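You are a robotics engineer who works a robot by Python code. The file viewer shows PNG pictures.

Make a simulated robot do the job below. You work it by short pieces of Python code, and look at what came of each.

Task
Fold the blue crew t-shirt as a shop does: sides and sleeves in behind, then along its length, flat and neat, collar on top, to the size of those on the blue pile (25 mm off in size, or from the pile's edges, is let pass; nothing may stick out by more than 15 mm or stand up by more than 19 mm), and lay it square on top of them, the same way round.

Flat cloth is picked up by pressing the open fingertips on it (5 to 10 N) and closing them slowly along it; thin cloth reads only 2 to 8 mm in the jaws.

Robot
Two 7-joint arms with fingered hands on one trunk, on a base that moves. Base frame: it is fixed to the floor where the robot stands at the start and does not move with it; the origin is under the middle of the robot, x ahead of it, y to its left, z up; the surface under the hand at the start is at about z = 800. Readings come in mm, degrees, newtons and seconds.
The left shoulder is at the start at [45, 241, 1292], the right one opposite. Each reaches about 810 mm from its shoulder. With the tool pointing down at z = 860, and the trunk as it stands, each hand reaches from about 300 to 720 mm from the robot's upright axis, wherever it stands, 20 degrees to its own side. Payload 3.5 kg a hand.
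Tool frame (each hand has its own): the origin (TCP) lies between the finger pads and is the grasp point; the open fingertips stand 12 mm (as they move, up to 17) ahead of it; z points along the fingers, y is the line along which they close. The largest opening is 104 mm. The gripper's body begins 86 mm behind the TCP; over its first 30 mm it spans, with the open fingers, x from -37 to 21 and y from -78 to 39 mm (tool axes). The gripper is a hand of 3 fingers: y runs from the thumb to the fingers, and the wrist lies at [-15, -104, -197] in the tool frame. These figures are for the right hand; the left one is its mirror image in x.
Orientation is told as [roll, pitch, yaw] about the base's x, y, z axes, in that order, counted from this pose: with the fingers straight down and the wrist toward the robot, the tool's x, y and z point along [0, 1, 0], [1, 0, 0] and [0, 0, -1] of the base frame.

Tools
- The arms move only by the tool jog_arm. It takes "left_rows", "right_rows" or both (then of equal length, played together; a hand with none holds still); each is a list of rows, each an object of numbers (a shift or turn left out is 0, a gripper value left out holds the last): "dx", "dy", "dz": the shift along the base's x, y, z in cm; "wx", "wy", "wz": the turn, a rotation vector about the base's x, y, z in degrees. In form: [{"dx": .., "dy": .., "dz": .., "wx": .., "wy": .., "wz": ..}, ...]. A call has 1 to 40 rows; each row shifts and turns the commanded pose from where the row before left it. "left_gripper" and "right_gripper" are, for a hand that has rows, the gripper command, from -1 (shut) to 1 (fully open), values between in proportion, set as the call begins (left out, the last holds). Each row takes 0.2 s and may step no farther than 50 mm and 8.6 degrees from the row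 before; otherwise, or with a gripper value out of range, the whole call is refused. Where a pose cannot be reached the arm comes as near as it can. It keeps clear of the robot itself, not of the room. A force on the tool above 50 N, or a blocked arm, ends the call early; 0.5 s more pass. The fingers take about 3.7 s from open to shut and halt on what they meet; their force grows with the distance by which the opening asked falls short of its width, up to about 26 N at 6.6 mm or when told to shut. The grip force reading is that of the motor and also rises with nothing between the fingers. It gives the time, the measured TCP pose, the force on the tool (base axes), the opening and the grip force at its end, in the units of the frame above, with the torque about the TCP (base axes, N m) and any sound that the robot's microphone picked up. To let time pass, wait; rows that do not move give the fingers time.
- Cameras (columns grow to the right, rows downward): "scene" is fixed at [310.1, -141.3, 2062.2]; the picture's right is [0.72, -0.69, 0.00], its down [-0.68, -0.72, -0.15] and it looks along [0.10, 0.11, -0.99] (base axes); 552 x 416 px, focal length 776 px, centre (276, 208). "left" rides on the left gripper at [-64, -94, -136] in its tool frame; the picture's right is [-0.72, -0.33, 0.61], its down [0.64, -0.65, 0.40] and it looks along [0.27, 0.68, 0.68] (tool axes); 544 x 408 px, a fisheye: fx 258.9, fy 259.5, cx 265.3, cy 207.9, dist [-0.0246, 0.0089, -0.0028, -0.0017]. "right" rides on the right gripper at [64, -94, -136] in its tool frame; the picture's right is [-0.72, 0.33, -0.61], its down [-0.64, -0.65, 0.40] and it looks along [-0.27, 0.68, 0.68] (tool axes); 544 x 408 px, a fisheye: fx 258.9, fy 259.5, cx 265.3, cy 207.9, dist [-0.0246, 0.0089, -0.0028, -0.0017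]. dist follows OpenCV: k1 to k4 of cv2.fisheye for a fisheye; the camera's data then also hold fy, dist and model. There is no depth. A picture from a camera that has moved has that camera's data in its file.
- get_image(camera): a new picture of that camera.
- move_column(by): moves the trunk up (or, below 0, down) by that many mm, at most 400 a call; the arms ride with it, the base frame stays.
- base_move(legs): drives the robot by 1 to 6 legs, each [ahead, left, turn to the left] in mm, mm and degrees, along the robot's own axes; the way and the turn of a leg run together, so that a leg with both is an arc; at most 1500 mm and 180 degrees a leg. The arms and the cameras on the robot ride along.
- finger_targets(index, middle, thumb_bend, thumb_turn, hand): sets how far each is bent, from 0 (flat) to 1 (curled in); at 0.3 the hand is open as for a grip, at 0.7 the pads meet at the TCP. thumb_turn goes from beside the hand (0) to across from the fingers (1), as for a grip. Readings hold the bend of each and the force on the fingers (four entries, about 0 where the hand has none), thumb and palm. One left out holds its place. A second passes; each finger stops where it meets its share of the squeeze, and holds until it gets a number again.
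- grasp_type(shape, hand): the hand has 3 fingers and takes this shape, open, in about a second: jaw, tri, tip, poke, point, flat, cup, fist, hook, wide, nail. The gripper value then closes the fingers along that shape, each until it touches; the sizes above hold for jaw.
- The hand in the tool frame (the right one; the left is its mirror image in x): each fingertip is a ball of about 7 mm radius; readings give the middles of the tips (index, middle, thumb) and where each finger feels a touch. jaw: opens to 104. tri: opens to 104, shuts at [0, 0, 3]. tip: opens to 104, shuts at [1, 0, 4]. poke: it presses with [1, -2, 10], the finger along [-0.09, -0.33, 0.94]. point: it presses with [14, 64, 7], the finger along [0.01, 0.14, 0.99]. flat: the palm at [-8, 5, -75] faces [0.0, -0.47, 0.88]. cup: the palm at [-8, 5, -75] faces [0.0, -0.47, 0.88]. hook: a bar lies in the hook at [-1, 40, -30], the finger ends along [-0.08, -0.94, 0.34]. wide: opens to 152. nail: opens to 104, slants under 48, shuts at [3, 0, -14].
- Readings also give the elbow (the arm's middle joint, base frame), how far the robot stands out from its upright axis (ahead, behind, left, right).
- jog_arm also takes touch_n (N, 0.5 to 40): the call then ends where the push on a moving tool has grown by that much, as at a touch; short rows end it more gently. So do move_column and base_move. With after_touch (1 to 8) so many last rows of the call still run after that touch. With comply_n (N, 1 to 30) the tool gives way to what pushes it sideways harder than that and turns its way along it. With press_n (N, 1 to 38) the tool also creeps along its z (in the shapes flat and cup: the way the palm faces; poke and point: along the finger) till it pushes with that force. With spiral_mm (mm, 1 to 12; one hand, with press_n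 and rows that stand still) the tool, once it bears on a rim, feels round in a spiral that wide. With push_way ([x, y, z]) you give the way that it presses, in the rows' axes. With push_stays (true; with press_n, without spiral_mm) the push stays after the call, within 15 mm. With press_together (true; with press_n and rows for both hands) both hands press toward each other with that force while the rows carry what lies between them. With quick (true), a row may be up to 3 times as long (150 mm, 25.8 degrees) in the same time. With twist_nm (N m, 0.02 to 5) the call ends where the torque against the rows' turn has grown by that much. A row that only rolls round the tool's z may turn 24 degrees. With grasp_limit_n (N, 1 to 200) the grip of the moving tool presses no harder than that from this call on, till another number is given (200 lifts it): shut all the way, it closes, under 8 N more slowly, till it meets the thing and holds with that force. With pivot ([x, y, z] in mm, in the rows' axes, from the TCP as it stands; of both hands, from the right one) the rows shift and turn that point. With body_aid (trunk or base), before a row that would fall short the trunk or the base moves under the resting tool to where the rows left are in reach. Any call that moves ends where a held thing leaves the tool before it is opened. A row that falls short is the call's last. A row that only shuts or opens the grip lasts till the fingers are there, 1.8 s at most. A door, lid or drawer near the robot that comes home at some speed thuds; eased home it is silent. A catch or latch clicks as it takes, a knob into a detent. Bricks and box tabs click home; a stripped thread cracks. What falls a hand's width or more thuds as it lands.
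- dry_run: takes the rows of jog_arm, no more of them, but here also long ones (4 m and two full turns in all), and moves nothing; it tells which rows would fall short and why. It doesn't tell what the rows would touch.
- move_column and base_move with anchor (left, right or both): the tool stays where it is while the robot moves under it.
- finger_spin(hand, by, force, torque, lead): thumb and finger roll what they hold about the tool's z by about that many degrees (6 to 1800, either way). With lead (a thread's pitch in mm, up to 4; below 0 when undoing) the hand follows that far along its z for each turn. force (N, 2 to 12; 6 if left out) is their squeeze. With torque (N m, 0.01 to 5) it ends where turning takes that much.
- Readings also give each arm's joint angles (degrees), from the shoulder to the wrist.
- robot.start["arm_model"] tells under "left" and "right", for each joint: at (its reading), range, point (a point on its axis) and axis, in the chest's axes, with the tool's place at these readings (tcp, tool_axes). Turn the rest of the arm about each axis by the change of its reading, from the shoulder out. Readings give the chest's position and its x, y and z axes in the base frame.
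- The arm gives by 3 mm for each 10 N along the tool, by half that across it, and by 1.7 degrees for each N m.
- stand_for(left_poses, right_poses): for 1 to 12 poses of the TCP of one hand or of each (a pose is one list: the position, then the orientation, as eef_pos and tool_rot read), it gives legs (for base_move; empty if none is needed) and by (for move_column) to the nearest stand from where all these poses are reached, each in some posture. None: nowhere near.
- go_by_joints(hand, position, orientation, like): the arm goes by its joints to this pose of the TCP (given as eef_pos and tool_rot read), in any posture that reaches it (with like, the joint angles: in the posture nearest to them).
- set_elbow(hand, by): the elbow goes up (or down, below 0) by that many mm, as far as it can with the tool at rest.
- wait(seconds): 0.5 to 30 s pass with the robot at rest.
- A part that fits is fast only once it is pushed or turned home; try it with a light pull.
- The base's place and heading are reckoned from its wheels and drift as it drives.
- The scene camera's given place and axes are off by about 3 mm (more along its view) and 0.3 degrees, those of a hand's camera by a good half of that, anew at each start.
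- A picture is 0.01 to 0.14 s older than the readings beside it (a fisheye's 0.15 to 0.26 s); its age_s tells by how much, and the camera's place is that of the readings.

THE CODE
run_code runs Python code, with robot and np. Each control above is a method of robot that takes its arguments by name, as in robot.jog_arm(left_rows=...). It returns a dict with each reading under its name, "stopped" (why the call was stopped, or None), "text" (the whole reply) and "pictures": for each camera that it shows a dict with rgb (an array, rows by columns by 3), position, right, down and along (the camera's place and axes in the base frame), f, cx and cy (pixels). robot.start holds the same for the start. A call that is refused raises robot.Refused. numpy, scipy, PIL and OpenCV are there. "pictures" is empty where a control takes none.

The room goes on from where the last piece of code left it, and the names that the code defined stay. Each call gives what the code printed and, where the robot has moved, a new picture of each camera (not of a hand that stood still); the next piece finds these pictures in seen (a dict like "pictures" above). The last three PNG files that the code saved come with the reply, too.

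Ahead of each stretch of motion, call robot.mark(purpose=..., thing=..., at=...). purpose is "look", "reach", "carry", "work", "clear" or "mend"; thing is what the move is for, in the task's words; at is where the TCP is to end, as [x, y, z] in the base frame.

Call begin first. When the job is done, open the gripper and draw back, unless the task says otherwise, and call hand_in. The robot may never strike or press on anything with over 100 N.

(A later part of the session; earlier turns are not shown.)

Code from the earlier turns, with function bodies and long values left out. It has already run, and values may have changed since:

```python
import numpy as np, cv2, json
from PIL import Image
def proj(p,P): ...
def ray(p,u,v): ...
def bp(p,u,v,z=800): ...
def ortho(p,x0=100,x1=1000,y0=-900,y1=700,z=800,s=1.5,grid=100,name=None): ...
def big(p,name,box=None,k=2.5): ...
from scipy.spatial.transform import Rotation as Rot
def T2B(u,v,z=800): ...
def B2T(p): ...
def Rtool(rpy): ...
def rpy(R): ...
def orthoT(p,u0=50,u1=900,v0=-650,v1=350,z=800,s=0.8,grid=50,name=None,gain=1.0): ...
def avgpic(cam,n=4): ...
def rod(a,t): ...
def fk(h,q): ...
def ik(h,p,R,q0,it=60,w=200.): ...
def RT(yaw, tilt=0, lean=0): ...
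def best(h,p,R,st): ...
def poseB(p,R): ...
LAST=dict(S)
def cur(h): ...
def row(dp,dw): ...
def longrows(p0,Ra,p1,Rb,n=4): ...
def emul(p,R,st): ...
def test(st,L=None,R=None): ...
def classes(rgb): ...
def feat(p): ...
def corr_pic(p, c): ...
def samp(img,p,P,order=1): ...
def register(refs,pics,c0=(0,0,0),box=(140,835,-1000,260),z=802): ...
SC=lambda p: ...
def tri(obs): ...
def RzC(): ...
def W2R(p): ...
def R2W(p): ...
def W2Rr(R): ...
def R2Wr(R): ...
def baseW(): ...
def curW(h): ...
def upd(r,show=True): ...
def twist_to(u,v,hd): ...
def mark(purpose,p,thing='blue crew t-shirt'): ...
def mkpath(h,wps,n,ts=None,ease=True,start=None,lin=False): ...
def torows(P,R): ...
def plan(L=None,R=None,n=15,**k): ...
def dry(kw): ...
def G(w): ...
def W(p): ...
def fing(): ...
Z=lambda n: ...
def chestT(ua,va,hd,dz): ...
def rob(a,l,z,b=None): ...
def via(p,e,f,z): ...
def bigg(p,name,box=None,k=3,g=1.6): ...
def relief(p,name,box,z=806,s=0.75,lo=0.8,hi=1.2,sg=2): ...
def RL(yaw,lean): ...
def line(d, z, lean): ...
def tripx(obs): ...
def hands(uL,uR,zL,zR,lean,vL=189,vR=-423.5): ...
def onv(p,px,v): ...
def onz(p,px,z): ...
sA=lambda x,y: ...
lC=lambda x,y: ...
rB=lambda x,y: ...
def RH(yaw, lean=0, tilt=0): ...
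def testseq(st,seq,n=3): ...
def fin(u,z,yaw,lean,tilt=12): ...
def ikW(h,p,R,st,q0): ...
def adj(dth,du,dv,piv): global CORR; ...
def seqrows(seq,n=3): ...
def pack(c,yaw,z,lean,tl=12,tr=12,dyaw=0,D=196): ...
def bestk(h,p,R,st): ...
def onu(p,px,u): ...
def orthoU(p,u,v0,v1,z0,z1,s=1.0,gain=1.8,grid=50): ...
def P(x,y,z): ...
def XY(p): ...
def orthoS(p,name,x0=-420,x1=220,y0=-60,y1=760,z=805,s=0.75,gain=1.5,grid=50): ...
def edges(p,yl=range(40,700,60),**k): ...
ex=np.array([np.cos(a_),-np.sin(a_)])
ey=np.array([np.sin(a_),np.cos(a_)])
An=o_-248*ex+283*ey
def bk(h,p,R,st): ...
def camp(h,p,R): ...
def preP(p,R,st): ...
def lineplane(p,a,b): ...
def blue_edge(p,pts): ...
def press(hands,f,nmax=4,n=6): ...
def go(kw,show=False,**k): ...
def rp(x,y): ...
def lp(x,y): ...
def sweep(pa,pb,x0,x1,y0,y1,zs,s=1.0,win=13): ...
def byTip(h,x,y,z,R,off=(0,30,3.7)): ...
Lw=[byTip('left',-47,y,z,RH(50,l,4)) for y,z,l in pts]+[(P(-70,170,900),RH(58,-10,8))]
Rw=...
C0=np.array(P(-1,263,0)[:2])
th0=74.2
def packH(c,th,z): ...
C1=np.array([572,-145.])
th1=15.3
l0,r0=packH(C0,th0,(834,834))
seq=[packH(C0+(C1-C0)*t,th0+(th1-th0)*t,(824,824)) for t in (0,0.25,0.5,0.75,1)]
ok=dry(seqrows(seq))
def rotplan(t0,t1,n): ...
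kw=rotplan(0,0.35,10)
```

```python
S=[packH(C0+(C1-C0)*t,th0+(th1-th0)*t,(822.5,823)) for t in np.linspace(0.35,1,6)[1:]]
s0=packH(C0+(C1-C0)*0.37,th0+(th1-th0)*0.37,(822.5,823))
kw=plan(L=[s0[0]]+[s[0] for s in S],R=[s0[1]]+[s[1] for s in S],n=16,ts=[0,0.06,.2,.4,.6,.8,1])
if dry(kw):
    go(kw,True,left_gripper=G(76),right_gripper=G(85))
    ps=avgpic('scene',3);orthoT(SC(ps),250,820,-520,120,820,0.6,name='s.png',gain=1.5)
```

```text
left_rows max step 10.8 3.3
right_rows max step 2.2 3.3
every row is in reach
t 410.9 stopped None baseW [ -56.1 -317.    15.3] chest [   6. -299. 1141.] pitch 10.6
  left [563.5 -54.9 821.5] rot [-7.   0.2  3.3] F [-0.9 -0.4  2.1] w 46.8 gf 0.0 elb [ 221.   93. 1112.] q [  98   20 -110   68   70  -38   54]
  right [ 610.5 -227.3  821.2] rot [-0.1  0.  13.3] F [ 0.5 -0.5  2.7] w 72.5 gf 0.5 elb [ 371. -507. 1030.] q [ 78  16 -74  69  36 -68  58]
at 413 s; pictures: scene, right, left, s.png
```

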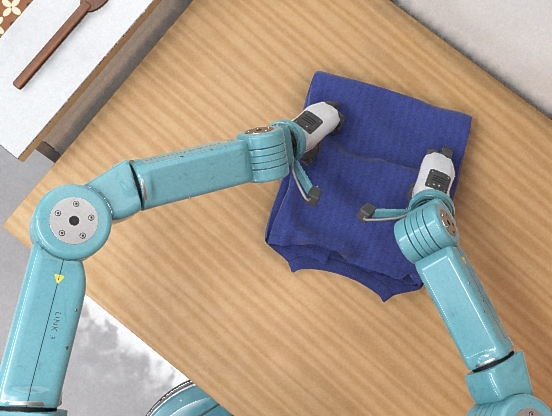

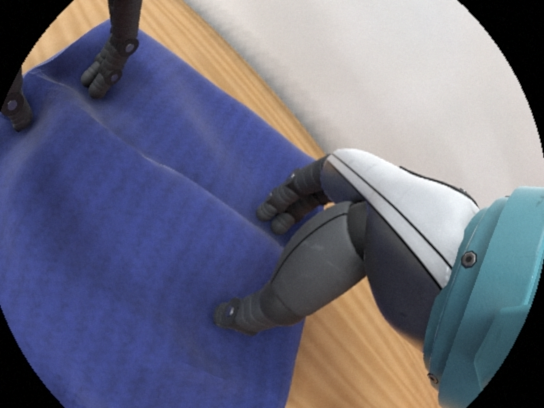

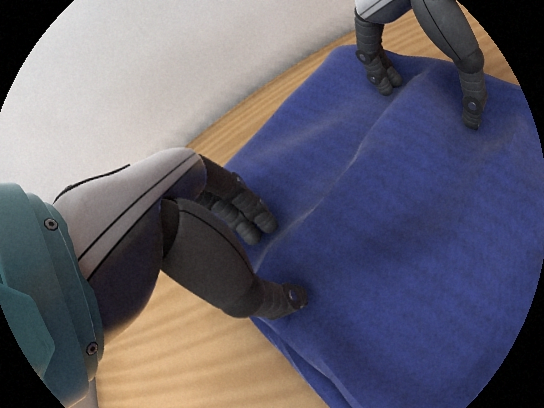

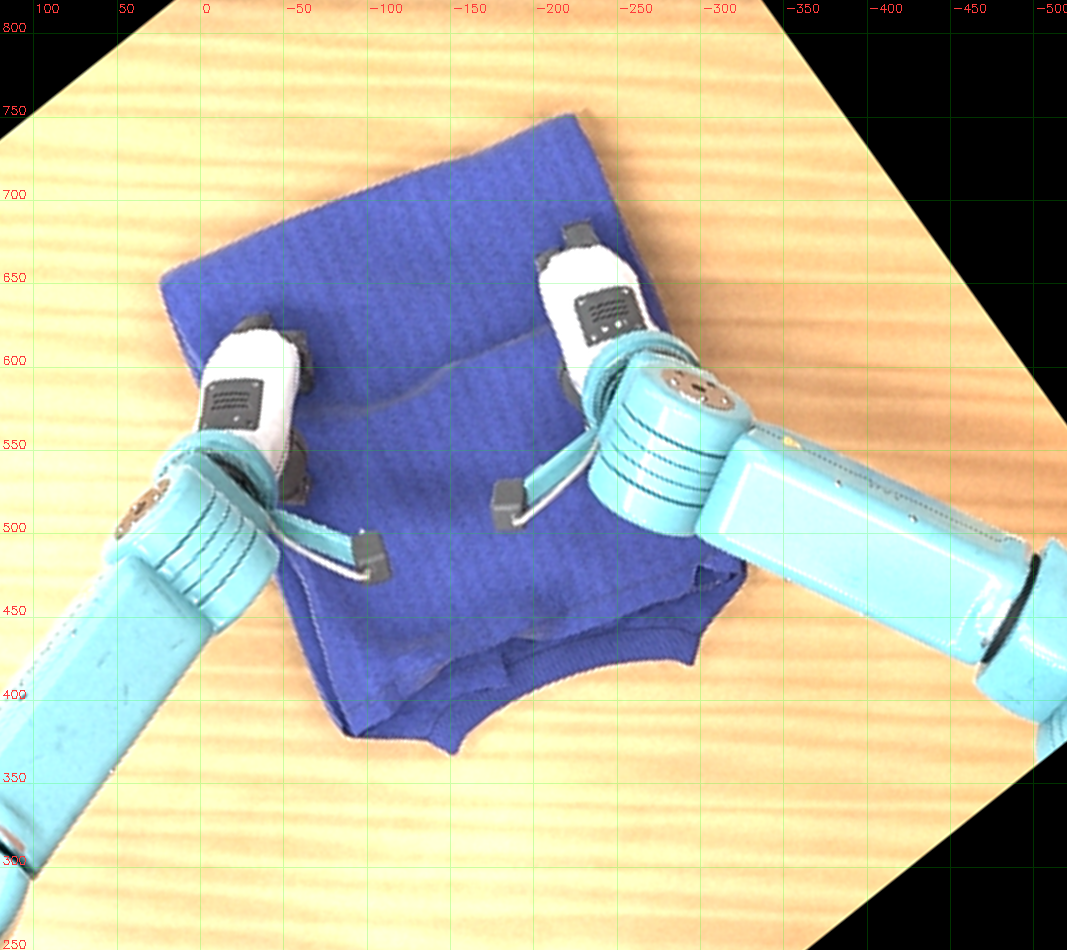

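```python
zl=curW('left')[0];zr=curW('right')[0]
Lw=[((zl[0],zl[1],868),None),((500,-82,872),RH(6,0,7)),((478,-91,868),RH(9,0,6))]
Rw=[((zr[0],zr[1],868),None),((560,-248,872),RH(16,0,0)),((542,-255,868),RH(19,0,0))]
kw=plan(L=Lw[:1],R=Rw[:1],n=4)
mark('reach',(542,-255,826))
go(kw)
kw=plan(L=Lw[1:],R=Rw[1:],n=12)
if dry(kw):
    go(kw,True,left_gripper=-1,right_gripper=-1)
    ps=avgpic('scene',4);orthoT(SC(ps),250,820,-520,120,820,0.6,name='s.png',gain=1.5)
    pr=avgpic('right',8);pl=avgpic('left',8)
def setframe(o,th):
    # o: middle of the collar tips; th: heading from the open end to the fold
    global ex,ey,An
    a=np.radians(th);ey=np.array([np.cos(a),np.sin(a)]);ex=np.array([np.sin(a),-np.cos(a)]);An=np.array(o,float)-248*ex+283*ey
setframe((394,-223),21.6)
def hmap(pa,pb,y0=0,y1=360,z0=798,z1=855,x=130):
    xs,ys,Zm,Cm=sweep(pa,pb,-x,x,y0,y1,np.arange(z0,z1,1.0),win=9)
    print('   y',' '.join('%3d'%ys[j] for j in range(10,len(ys),20)))
    for i in range(10,len(xs),20): print('%4d'%xs[i],' '.join('%3d'%(Zm[i,j]-800) if Cm[i,j]>0.5 else '  .' for j in range(10,len(ys),20)))
hmap(W(pr),W(pl))
```

```text
left_rows max step 14.8 0.0
right_rows max step 14.9 0.0
STOPPED stopped in row 4 (left hand): the held thing left the tool; the commanded pose is now the measured one
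left_rows max step 9.4 1.2
right_rows max step 7.6 1.1
every row is in reach
t 418.1 stopped None baseW [ -56.1 -317.    15.3] chest [   6. -298. 1142.] pitch 10.6
  left [478.3 -90.9 867.5] rot [-5.9  0.2  8.9] F [0.3 0.6 0. ] w 0.2 gf 0.1 elb [ 197.  129. 1153.] q [ 106   29 -111  100   53  -55   84]
  right [ 542.  -255.   867.9] rot [ 0.  -0.1 19.1] F [ 0.4 -0.5  0.4] w 4.8 gf 0.1 elb [ 369. -571. 1034.] q [ 77  28 -72  97  38 -80  61]
   y 350 330 310 290 270 250 230 210 190 170 150 130 110  90  70  50  30  10
 120  14  31  34   .   .   .  51  50   .   .   .   .  27  30  28  51  53   .
 100  14  28  36  35   .   .   .   .   .   .   .   .   .  19   .   .   .   .
  80  13  27  35  34  24  20  24  34   .   .   .  22  23  18  19  27   .   .
  60  19  27  34  30  23  22  27  45  53  26  23  25  46  21  45  44  11  54
  40  20  28  32  25  22  22   0  48  34  27  23  26  24  23  22  49  16  13
  20  22  27  26  23  23  23   7  31  31  25  22  47  23  24  17  37  21  18
   0   9  25  25  24  26  24  17  27  32  24  23  47  50  20  20  22  28  20
 -20  26  32  40  48  51  27  51   5  -2  28  25  49  24  19   .   .   8   6
 -40  28  32  31  29  54  26  27  49  51  -1  30   .  21  19   .   .   .   .
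 -60  12   .   .   .   .   .   .   .   .   .   0   .  20  19   .   .   .   .
 -80   .   .  14   .   .   .   .   .   .   .   .   .  20   .   .   .   .   .
-100   .   .   .   .   .  49  52   .   .   .   .   .   .   .   .   .   .   .
-120   .   .   .  17  20  49   .   .   1   .   .   .   .   .   .   .   .   .
at 418 s; pictures: scene, right, left, s.png
```

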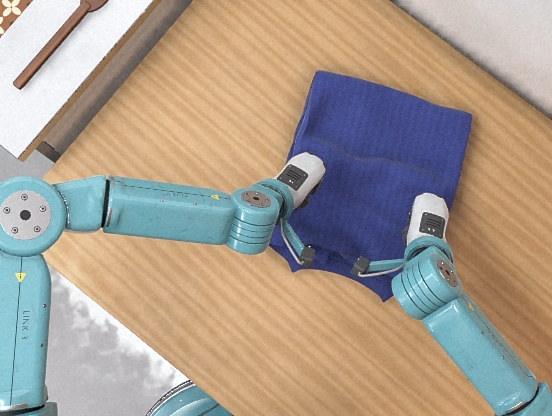

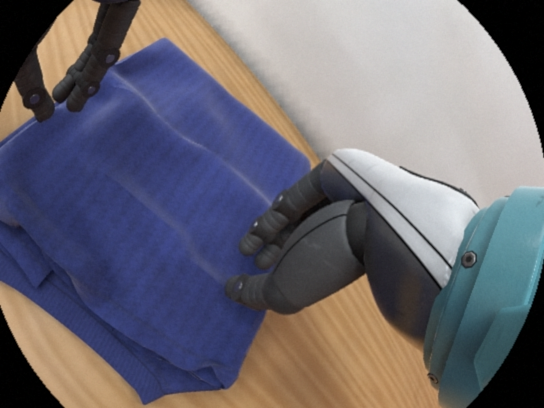

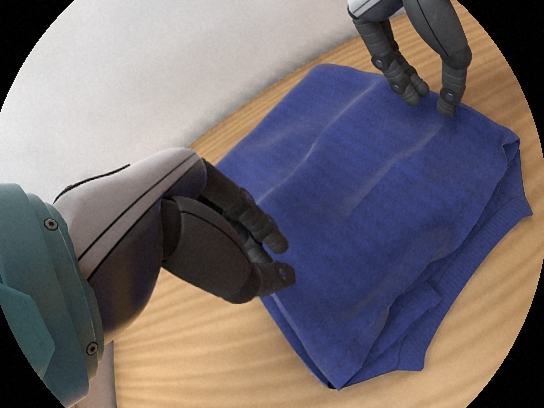

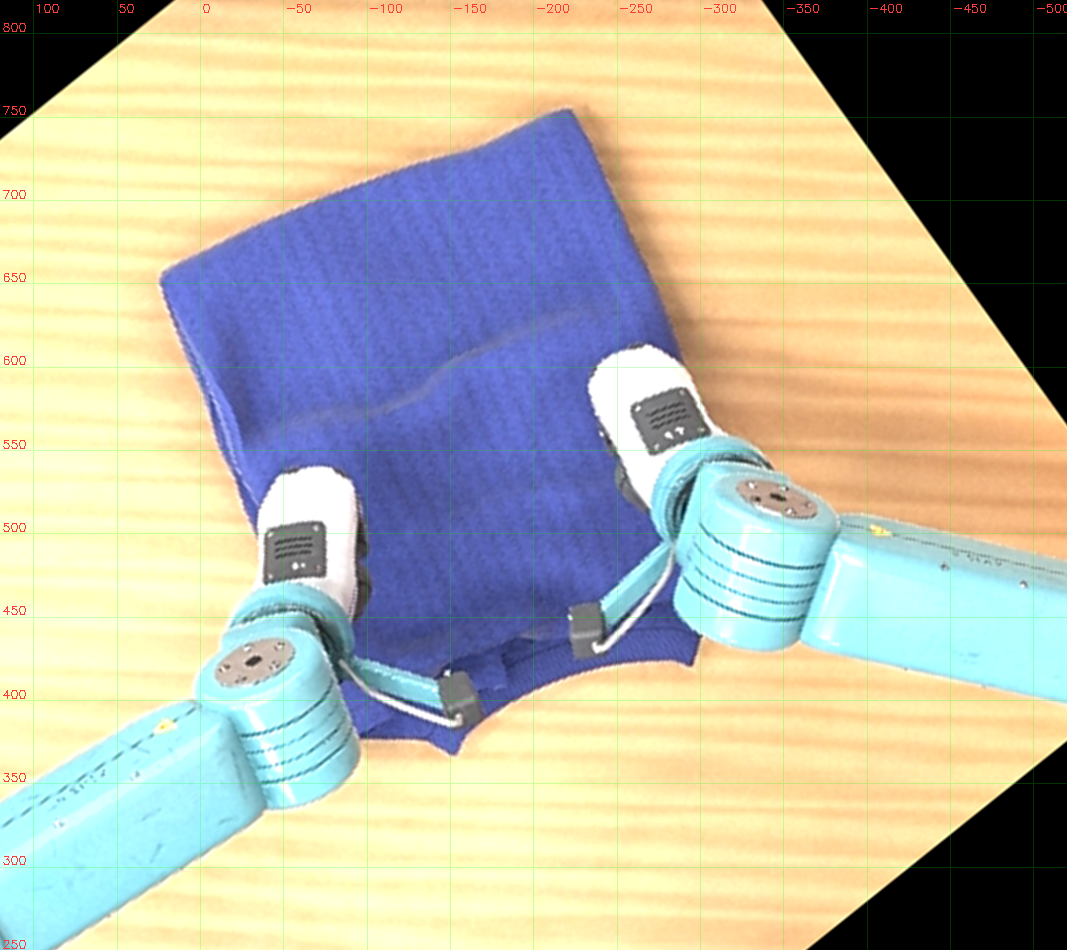

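```python
kw=plan(L=[((478,-91,826),None)],R=[((542,-255,826),None)],n=4)
go(kw)
press(['left','right'],4,n=6)
upd(LAST.copy())
leg=twist_to(-378,-170,0);print(leg)
b=baseW();Rz=Rot.from_euler('z',-b[2],degrees=True).as_matrix()
for h in ('left','right'): print((Rz@(curW(h)[0]-[b[0],b[1],0])+[-378,-170,0]).round())
```

```text
left_rows max step 13.2 0.0
right_rows max step 13.4 0.0
press [1.5, 2.4] [np.float64(821.0), np.float64(819.9)]
press [3.9, 3.2] [np.float64(819.1), np.float64(819.0)]
t 422.7 stopped None baseW [ -56.1 -317.    15.3] chest [   6. -299. 1142.] pitch 10.6
  left [477.9 -91.9 819.1] rot [-5.8  0.1  8.9] F [0.  1.4 3.9] w 0.0 gf 26.0 elb [ 203.  122. 1125.] q [ 100   27 -113   97   46  -52   88]
  right [ 542.3 -255.1  819. ] rot [ 0.  -0.2 19.1] F [ 1.1 -1.   3.2] w 0.0 gf 25.7 elb [ 361. -569. 1014.] q [ 73  28 -75  93  33 -74  62]
[-300.31458021293196, 189.12772660817134, -15.309999999999999]
[196. -94. 819.]
[ 216. -268.  819.]
at 423 s; pictures: scene, right, left
```

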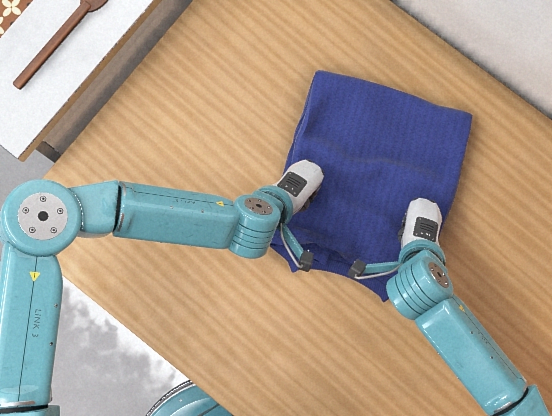

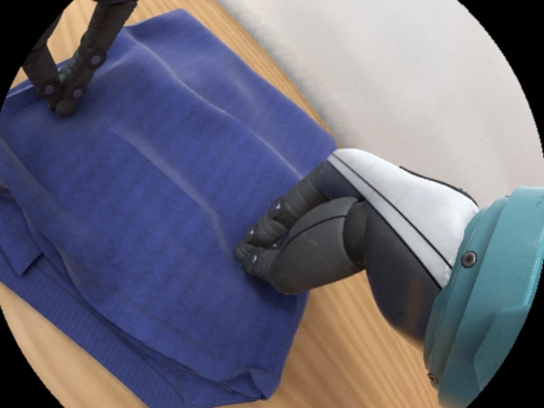

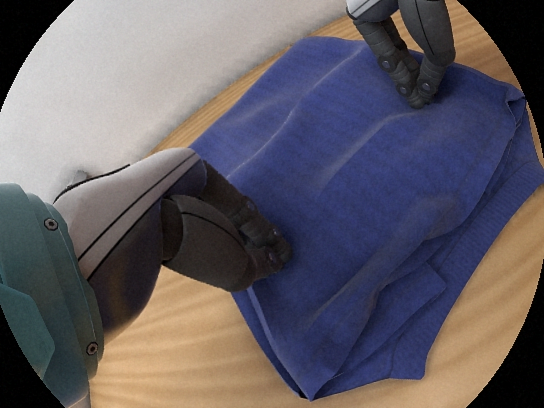

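```python
mark('carry',(216,-268,819))
r=upd(robot.base_move(legs=[leg],touch_n=14))
ps=avgpic('scene',6);orthoT(SC(ps),50,500,-420,60,815,0.5,name='s.png',gain=1.5)
pr=avgpic('right',4);pl=avgpic('left',4)
orthoT(W(pr),50,500,-420,60,800,0.5,name='r.png',gain=1.4);orthoT(W(pl),50,500,-420,60,800,0.5,name='l.png',gain=1.4)
```

```text
t 431.7 stopped None baseW [-384.2 -176.    -0.7] chest [-316. -176. 1142.] pitch 10.6
  left [ 195.3 -106.4  819.1] rot [-5.8  0.1 -7.1] F [1.3 0.9 3.4] w 0.0 gf 26.2 elb [ -12.  175. 1125.] q [ 100   27 -113   97   46  -52   88]
  right [ 212.1 -280.8  819.2] rot [ 0.  -0.2  3.1] F [0.7 0.4 3.3] w 0.0 gf 25.7 elb [ -48. -533. 1014.] q [ 73  28 -75  94  33 -74  62]
at 441 s; pictures: scene, right, left, s.png, r.png, l.png
```

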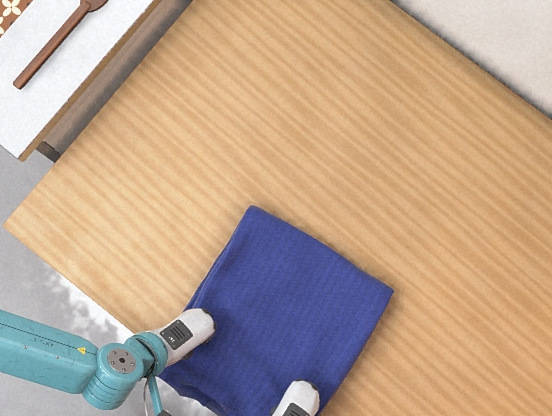

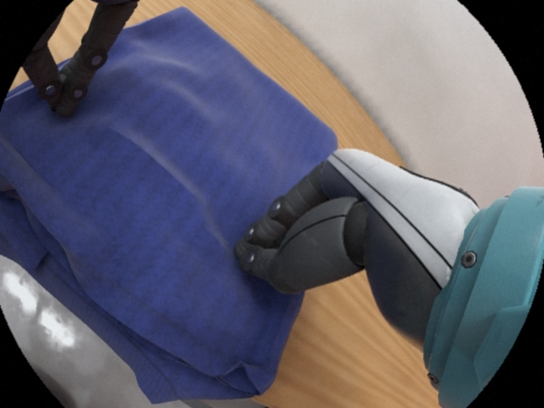

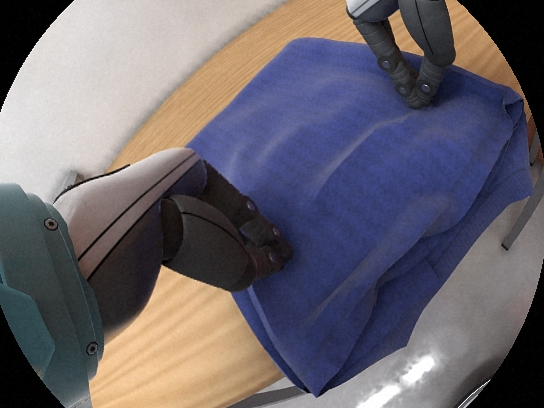

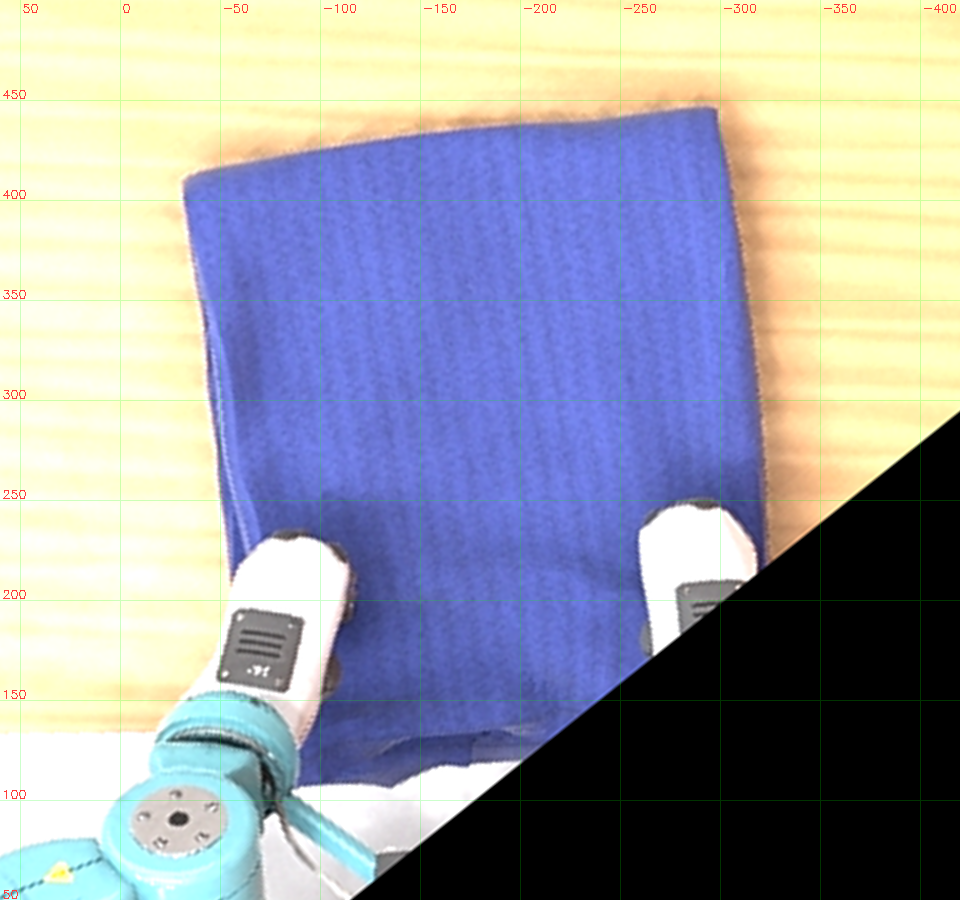

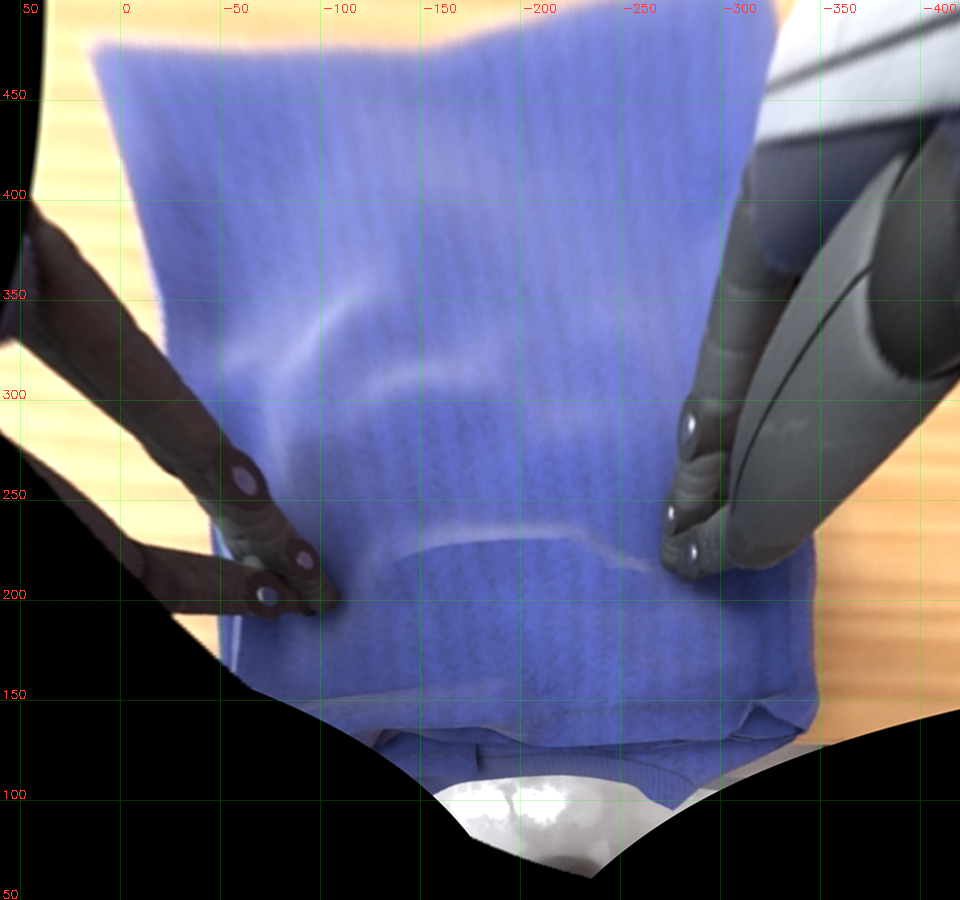

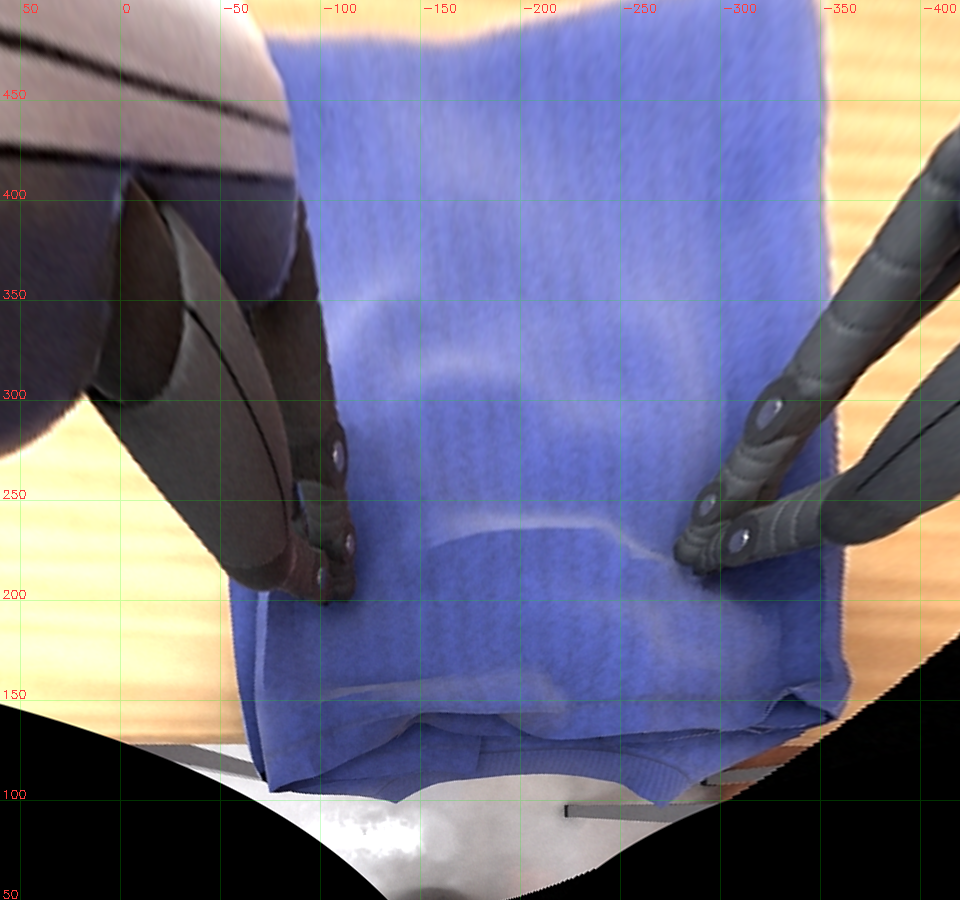

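```python
adj(0,5,0,(0,0))
pL,RL_=curW('left');pR,RR_=curW('right');c=(pL+pR)/2
Rz=Rot.from_euler('z',-6,degrees=True).as_matrix();sh=np.array([-35,0,0])
kw=plan(L=[(c+Rz@(pL-c)+sh,Rz@RL_)],R=[(c+Rz@(pR-c)+sh,Rz@RR_)],n=7)
if dry(kw):
    go(kw,True)
    ps=avgpic('scene',6);orthoT(SC(ps),30,480,-420,60,815,0.5,name='s.png',gain=1.5)
    pr=avgpic('right',4);pl=avgpic('left',4)
    orthoT(W(pr),30,230,-380,-20,800,0.35,grid=20,name='r.png',gain=1.6);orthoT(W(pl),30,230,-380,-20,800,0.35,grid=20,name='l.png',gain=1.6)
```

```text
left_rows max step 4.7 1.1
right_rows max step 8.1 1.1
every row is in reach
t 445.3 stopped None baseW [-379.2 -176.    -0.7] chest [-311. -175. 1142.] pitch 10.6
  left [ 174.3 -105.8  819.6] rot [ -5.7  -0.2 -13. ] F [ 1.6 -0.2  2.7] w 0.0 gf 26.2 elb [ -13.  191. 1125.] q [ 100   30 -114  104   44  -51   86]
  right [ 173.3 -281.   820.2] rot [ 0.  -0.5 -2.9] F [ 1.7 -0.4  1.8] w 0.0 gf 26.1 elb [ -55. -543. 1002.] q [ 69  29 -74 105  28 -84  73]
at 454 s; pictures: scene, right, left, s.png, r.png, l.png
```

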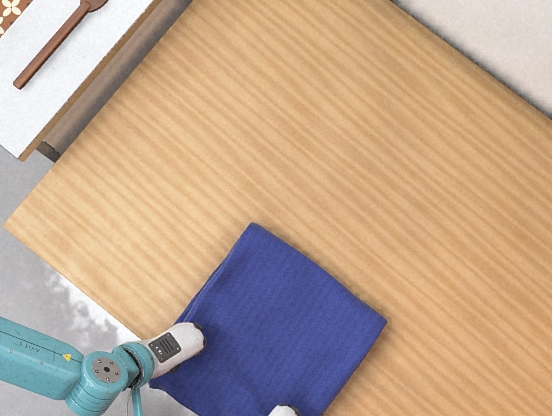

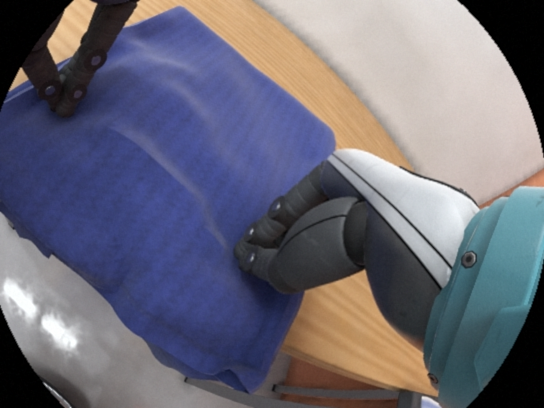

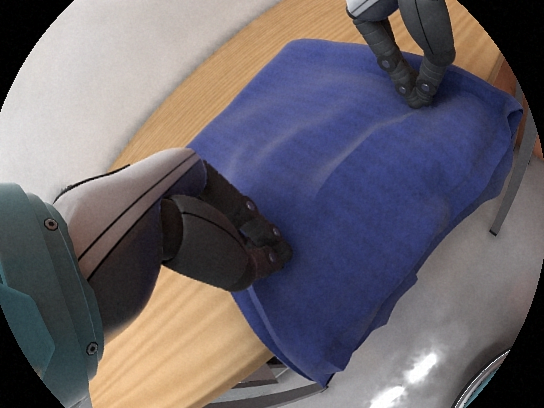

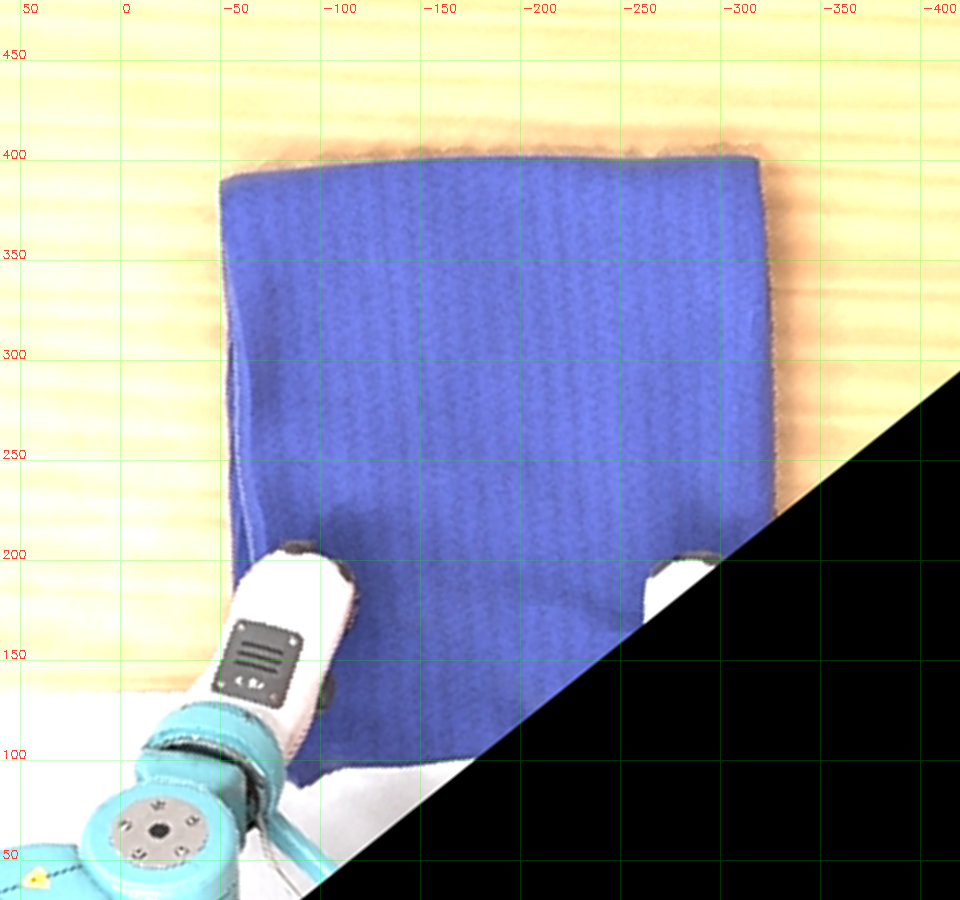

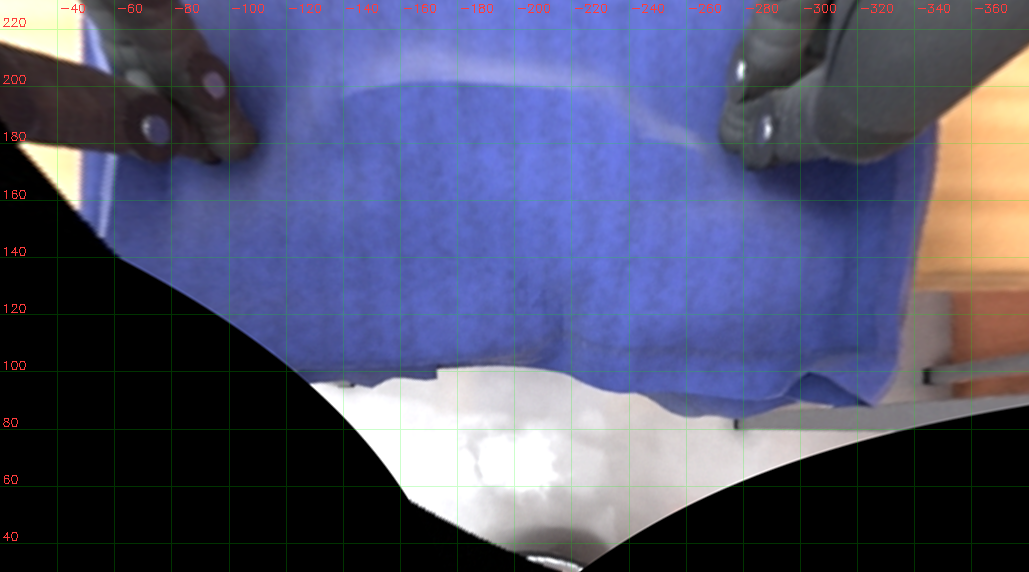

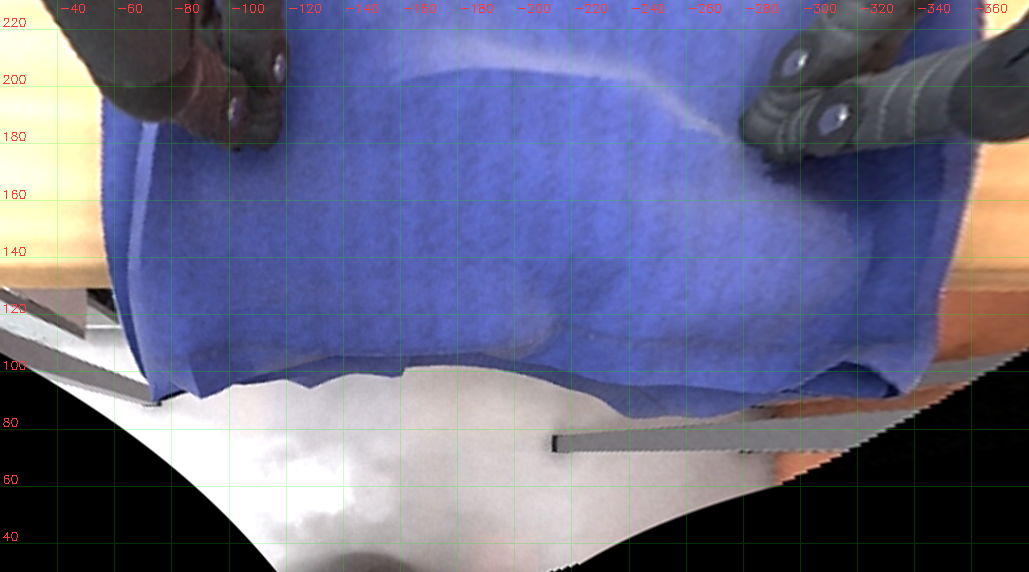

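```python
Lw=[((168,-103,875),RH(-10,3,4)),((95,-92,900),RH(-4,35,2)),((48,-86,845),RH(-1,68,0)),((58,-85,803),RH(0,85,0))]
Rw=[((167,-283,875),RH(-2,3,0)),((95,-298,900),RH(1,35,0)),((48,-304,845),RH(1,68,0)),((58,-305,803),RH(0,85,0))]
kw=plan(L=Lw,R=Rw,n=22,ts=[0,0.17,0.48,0.78,1])
if dry(kw):
    mark('reach',(111,-305,805))
    go(kw,True,left_gripper=G(80),right_gripper=G(80))
    pr=avgpic('right',4);pl=avgpic('left',4)
    Image.fromarray(orthoU(W(pr),105,-400,0,720,900,0.4,1.6,20)).save('r.png');Image.fromarray(orthoU(W(pl),105,-400,0,720,900,0.4,1.6,20)).save('l.png')
```

```text
left_rows max step 17.8 5.5
right_rows max step 17.6 5.4
every row is in reach
t 463.4 stopped None baseW [-379.2 -176.    -0.7] chest [-311. -175. 1142.] pitch 10.6
  left [ 58.4 -85.7 803.4] rot [  0.3 -84.7  -0.3] F [0.3 0.1 3.1] w 79.4 gf 0.1 elb [-132.  147.  893.] q [  45   21 -114   86  -85 -113  116]
  right [  57.5 -305.3  802.6] rot [ -0.1 -84.7   0.3] F [1.6 0.9 0.3] w 78.2 gf 0.0 elb [-184. -542.  885.] q [  35   30  -98   88  -97 -101  120]
at 463 s; pictures: scene, right, left, r.png, l.png
```

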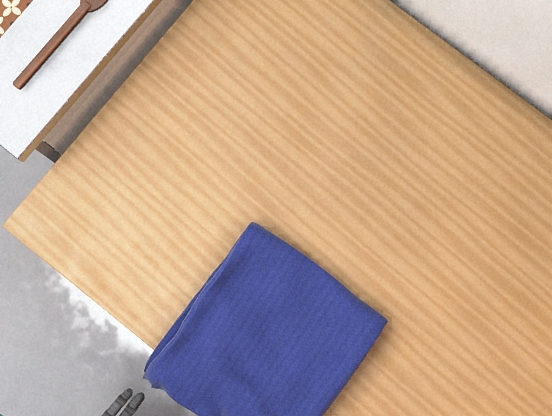

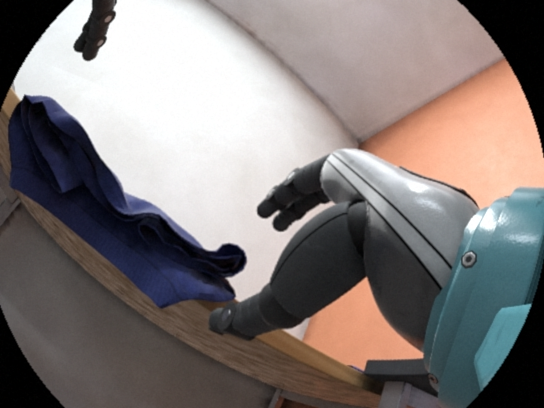

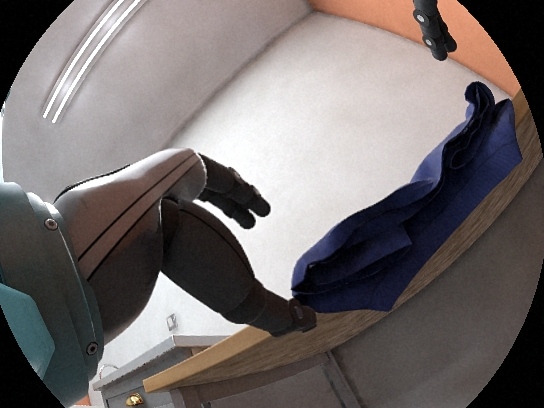

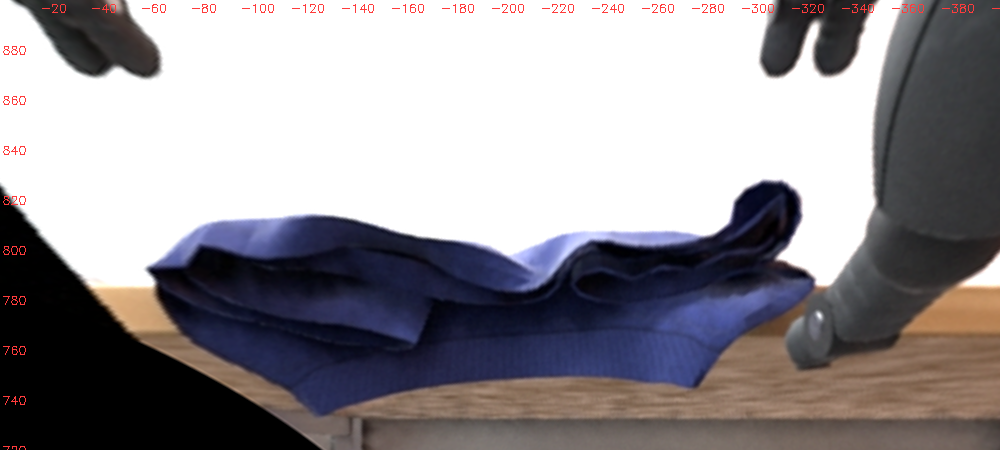

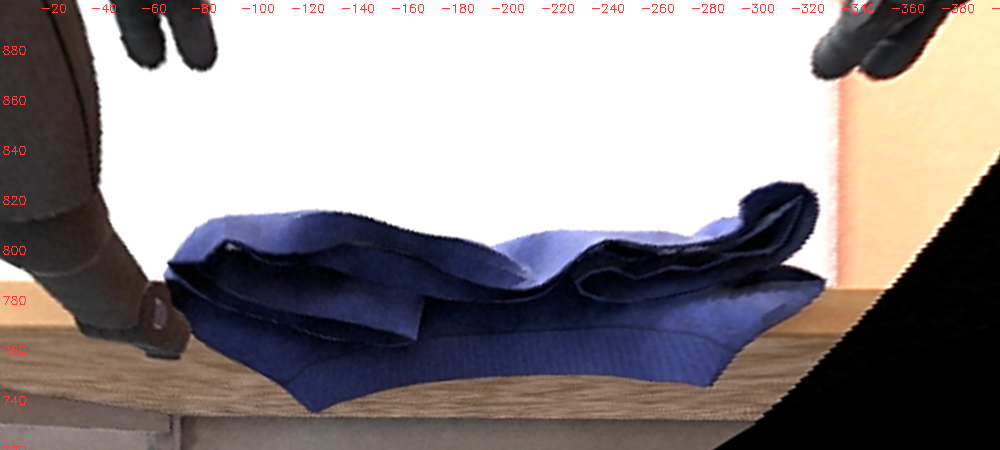

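```python
kw=plan(L=[((75,-85,798),None),((112,-85,798),None)],R=[((75,-303,800),None),((112,-302,800),None)],n=8)
if dry(kw):
    go(kw,True,left_gripper=G(96),right_gripper=G(96))
    pr=avgpic('right',3);pl=avgpic('left',3)
    bigg(pr,'r.png',(0,40,400,408),2.5 if False else 3,1.8);bigg(pl,'l.png',(180,40,544,408),3,1.8)
```

```text
left_rows max step 8.7 0.0
right_rows max step 8.8 0.0
every row is in reach
t 465.2 stopped None baseW [-379.2 -176.    -0.7] chest [-310. -175. 1142.] pitch 10.6
  left [111.8 -84.6 797.2] rot [  0.4 -84.7  -0.4] F [ 0.6 -0.1  2.7] w 97.0 gf 0.0 elb [-142.  144.  886.] q [  41   21 -100   78  -88 -101  123]
  right [ 112.3 -302.   799.3] rot [ -0.1 -84.5   0.3] F [2.  0.8 0.1] w 94.6 gf 0.1 elb [-171. -526.  884.] q [ 37  26 -92  81 -95 -94 126]
at 465 s; pictures: scene, right, left, r.png, l.png
```

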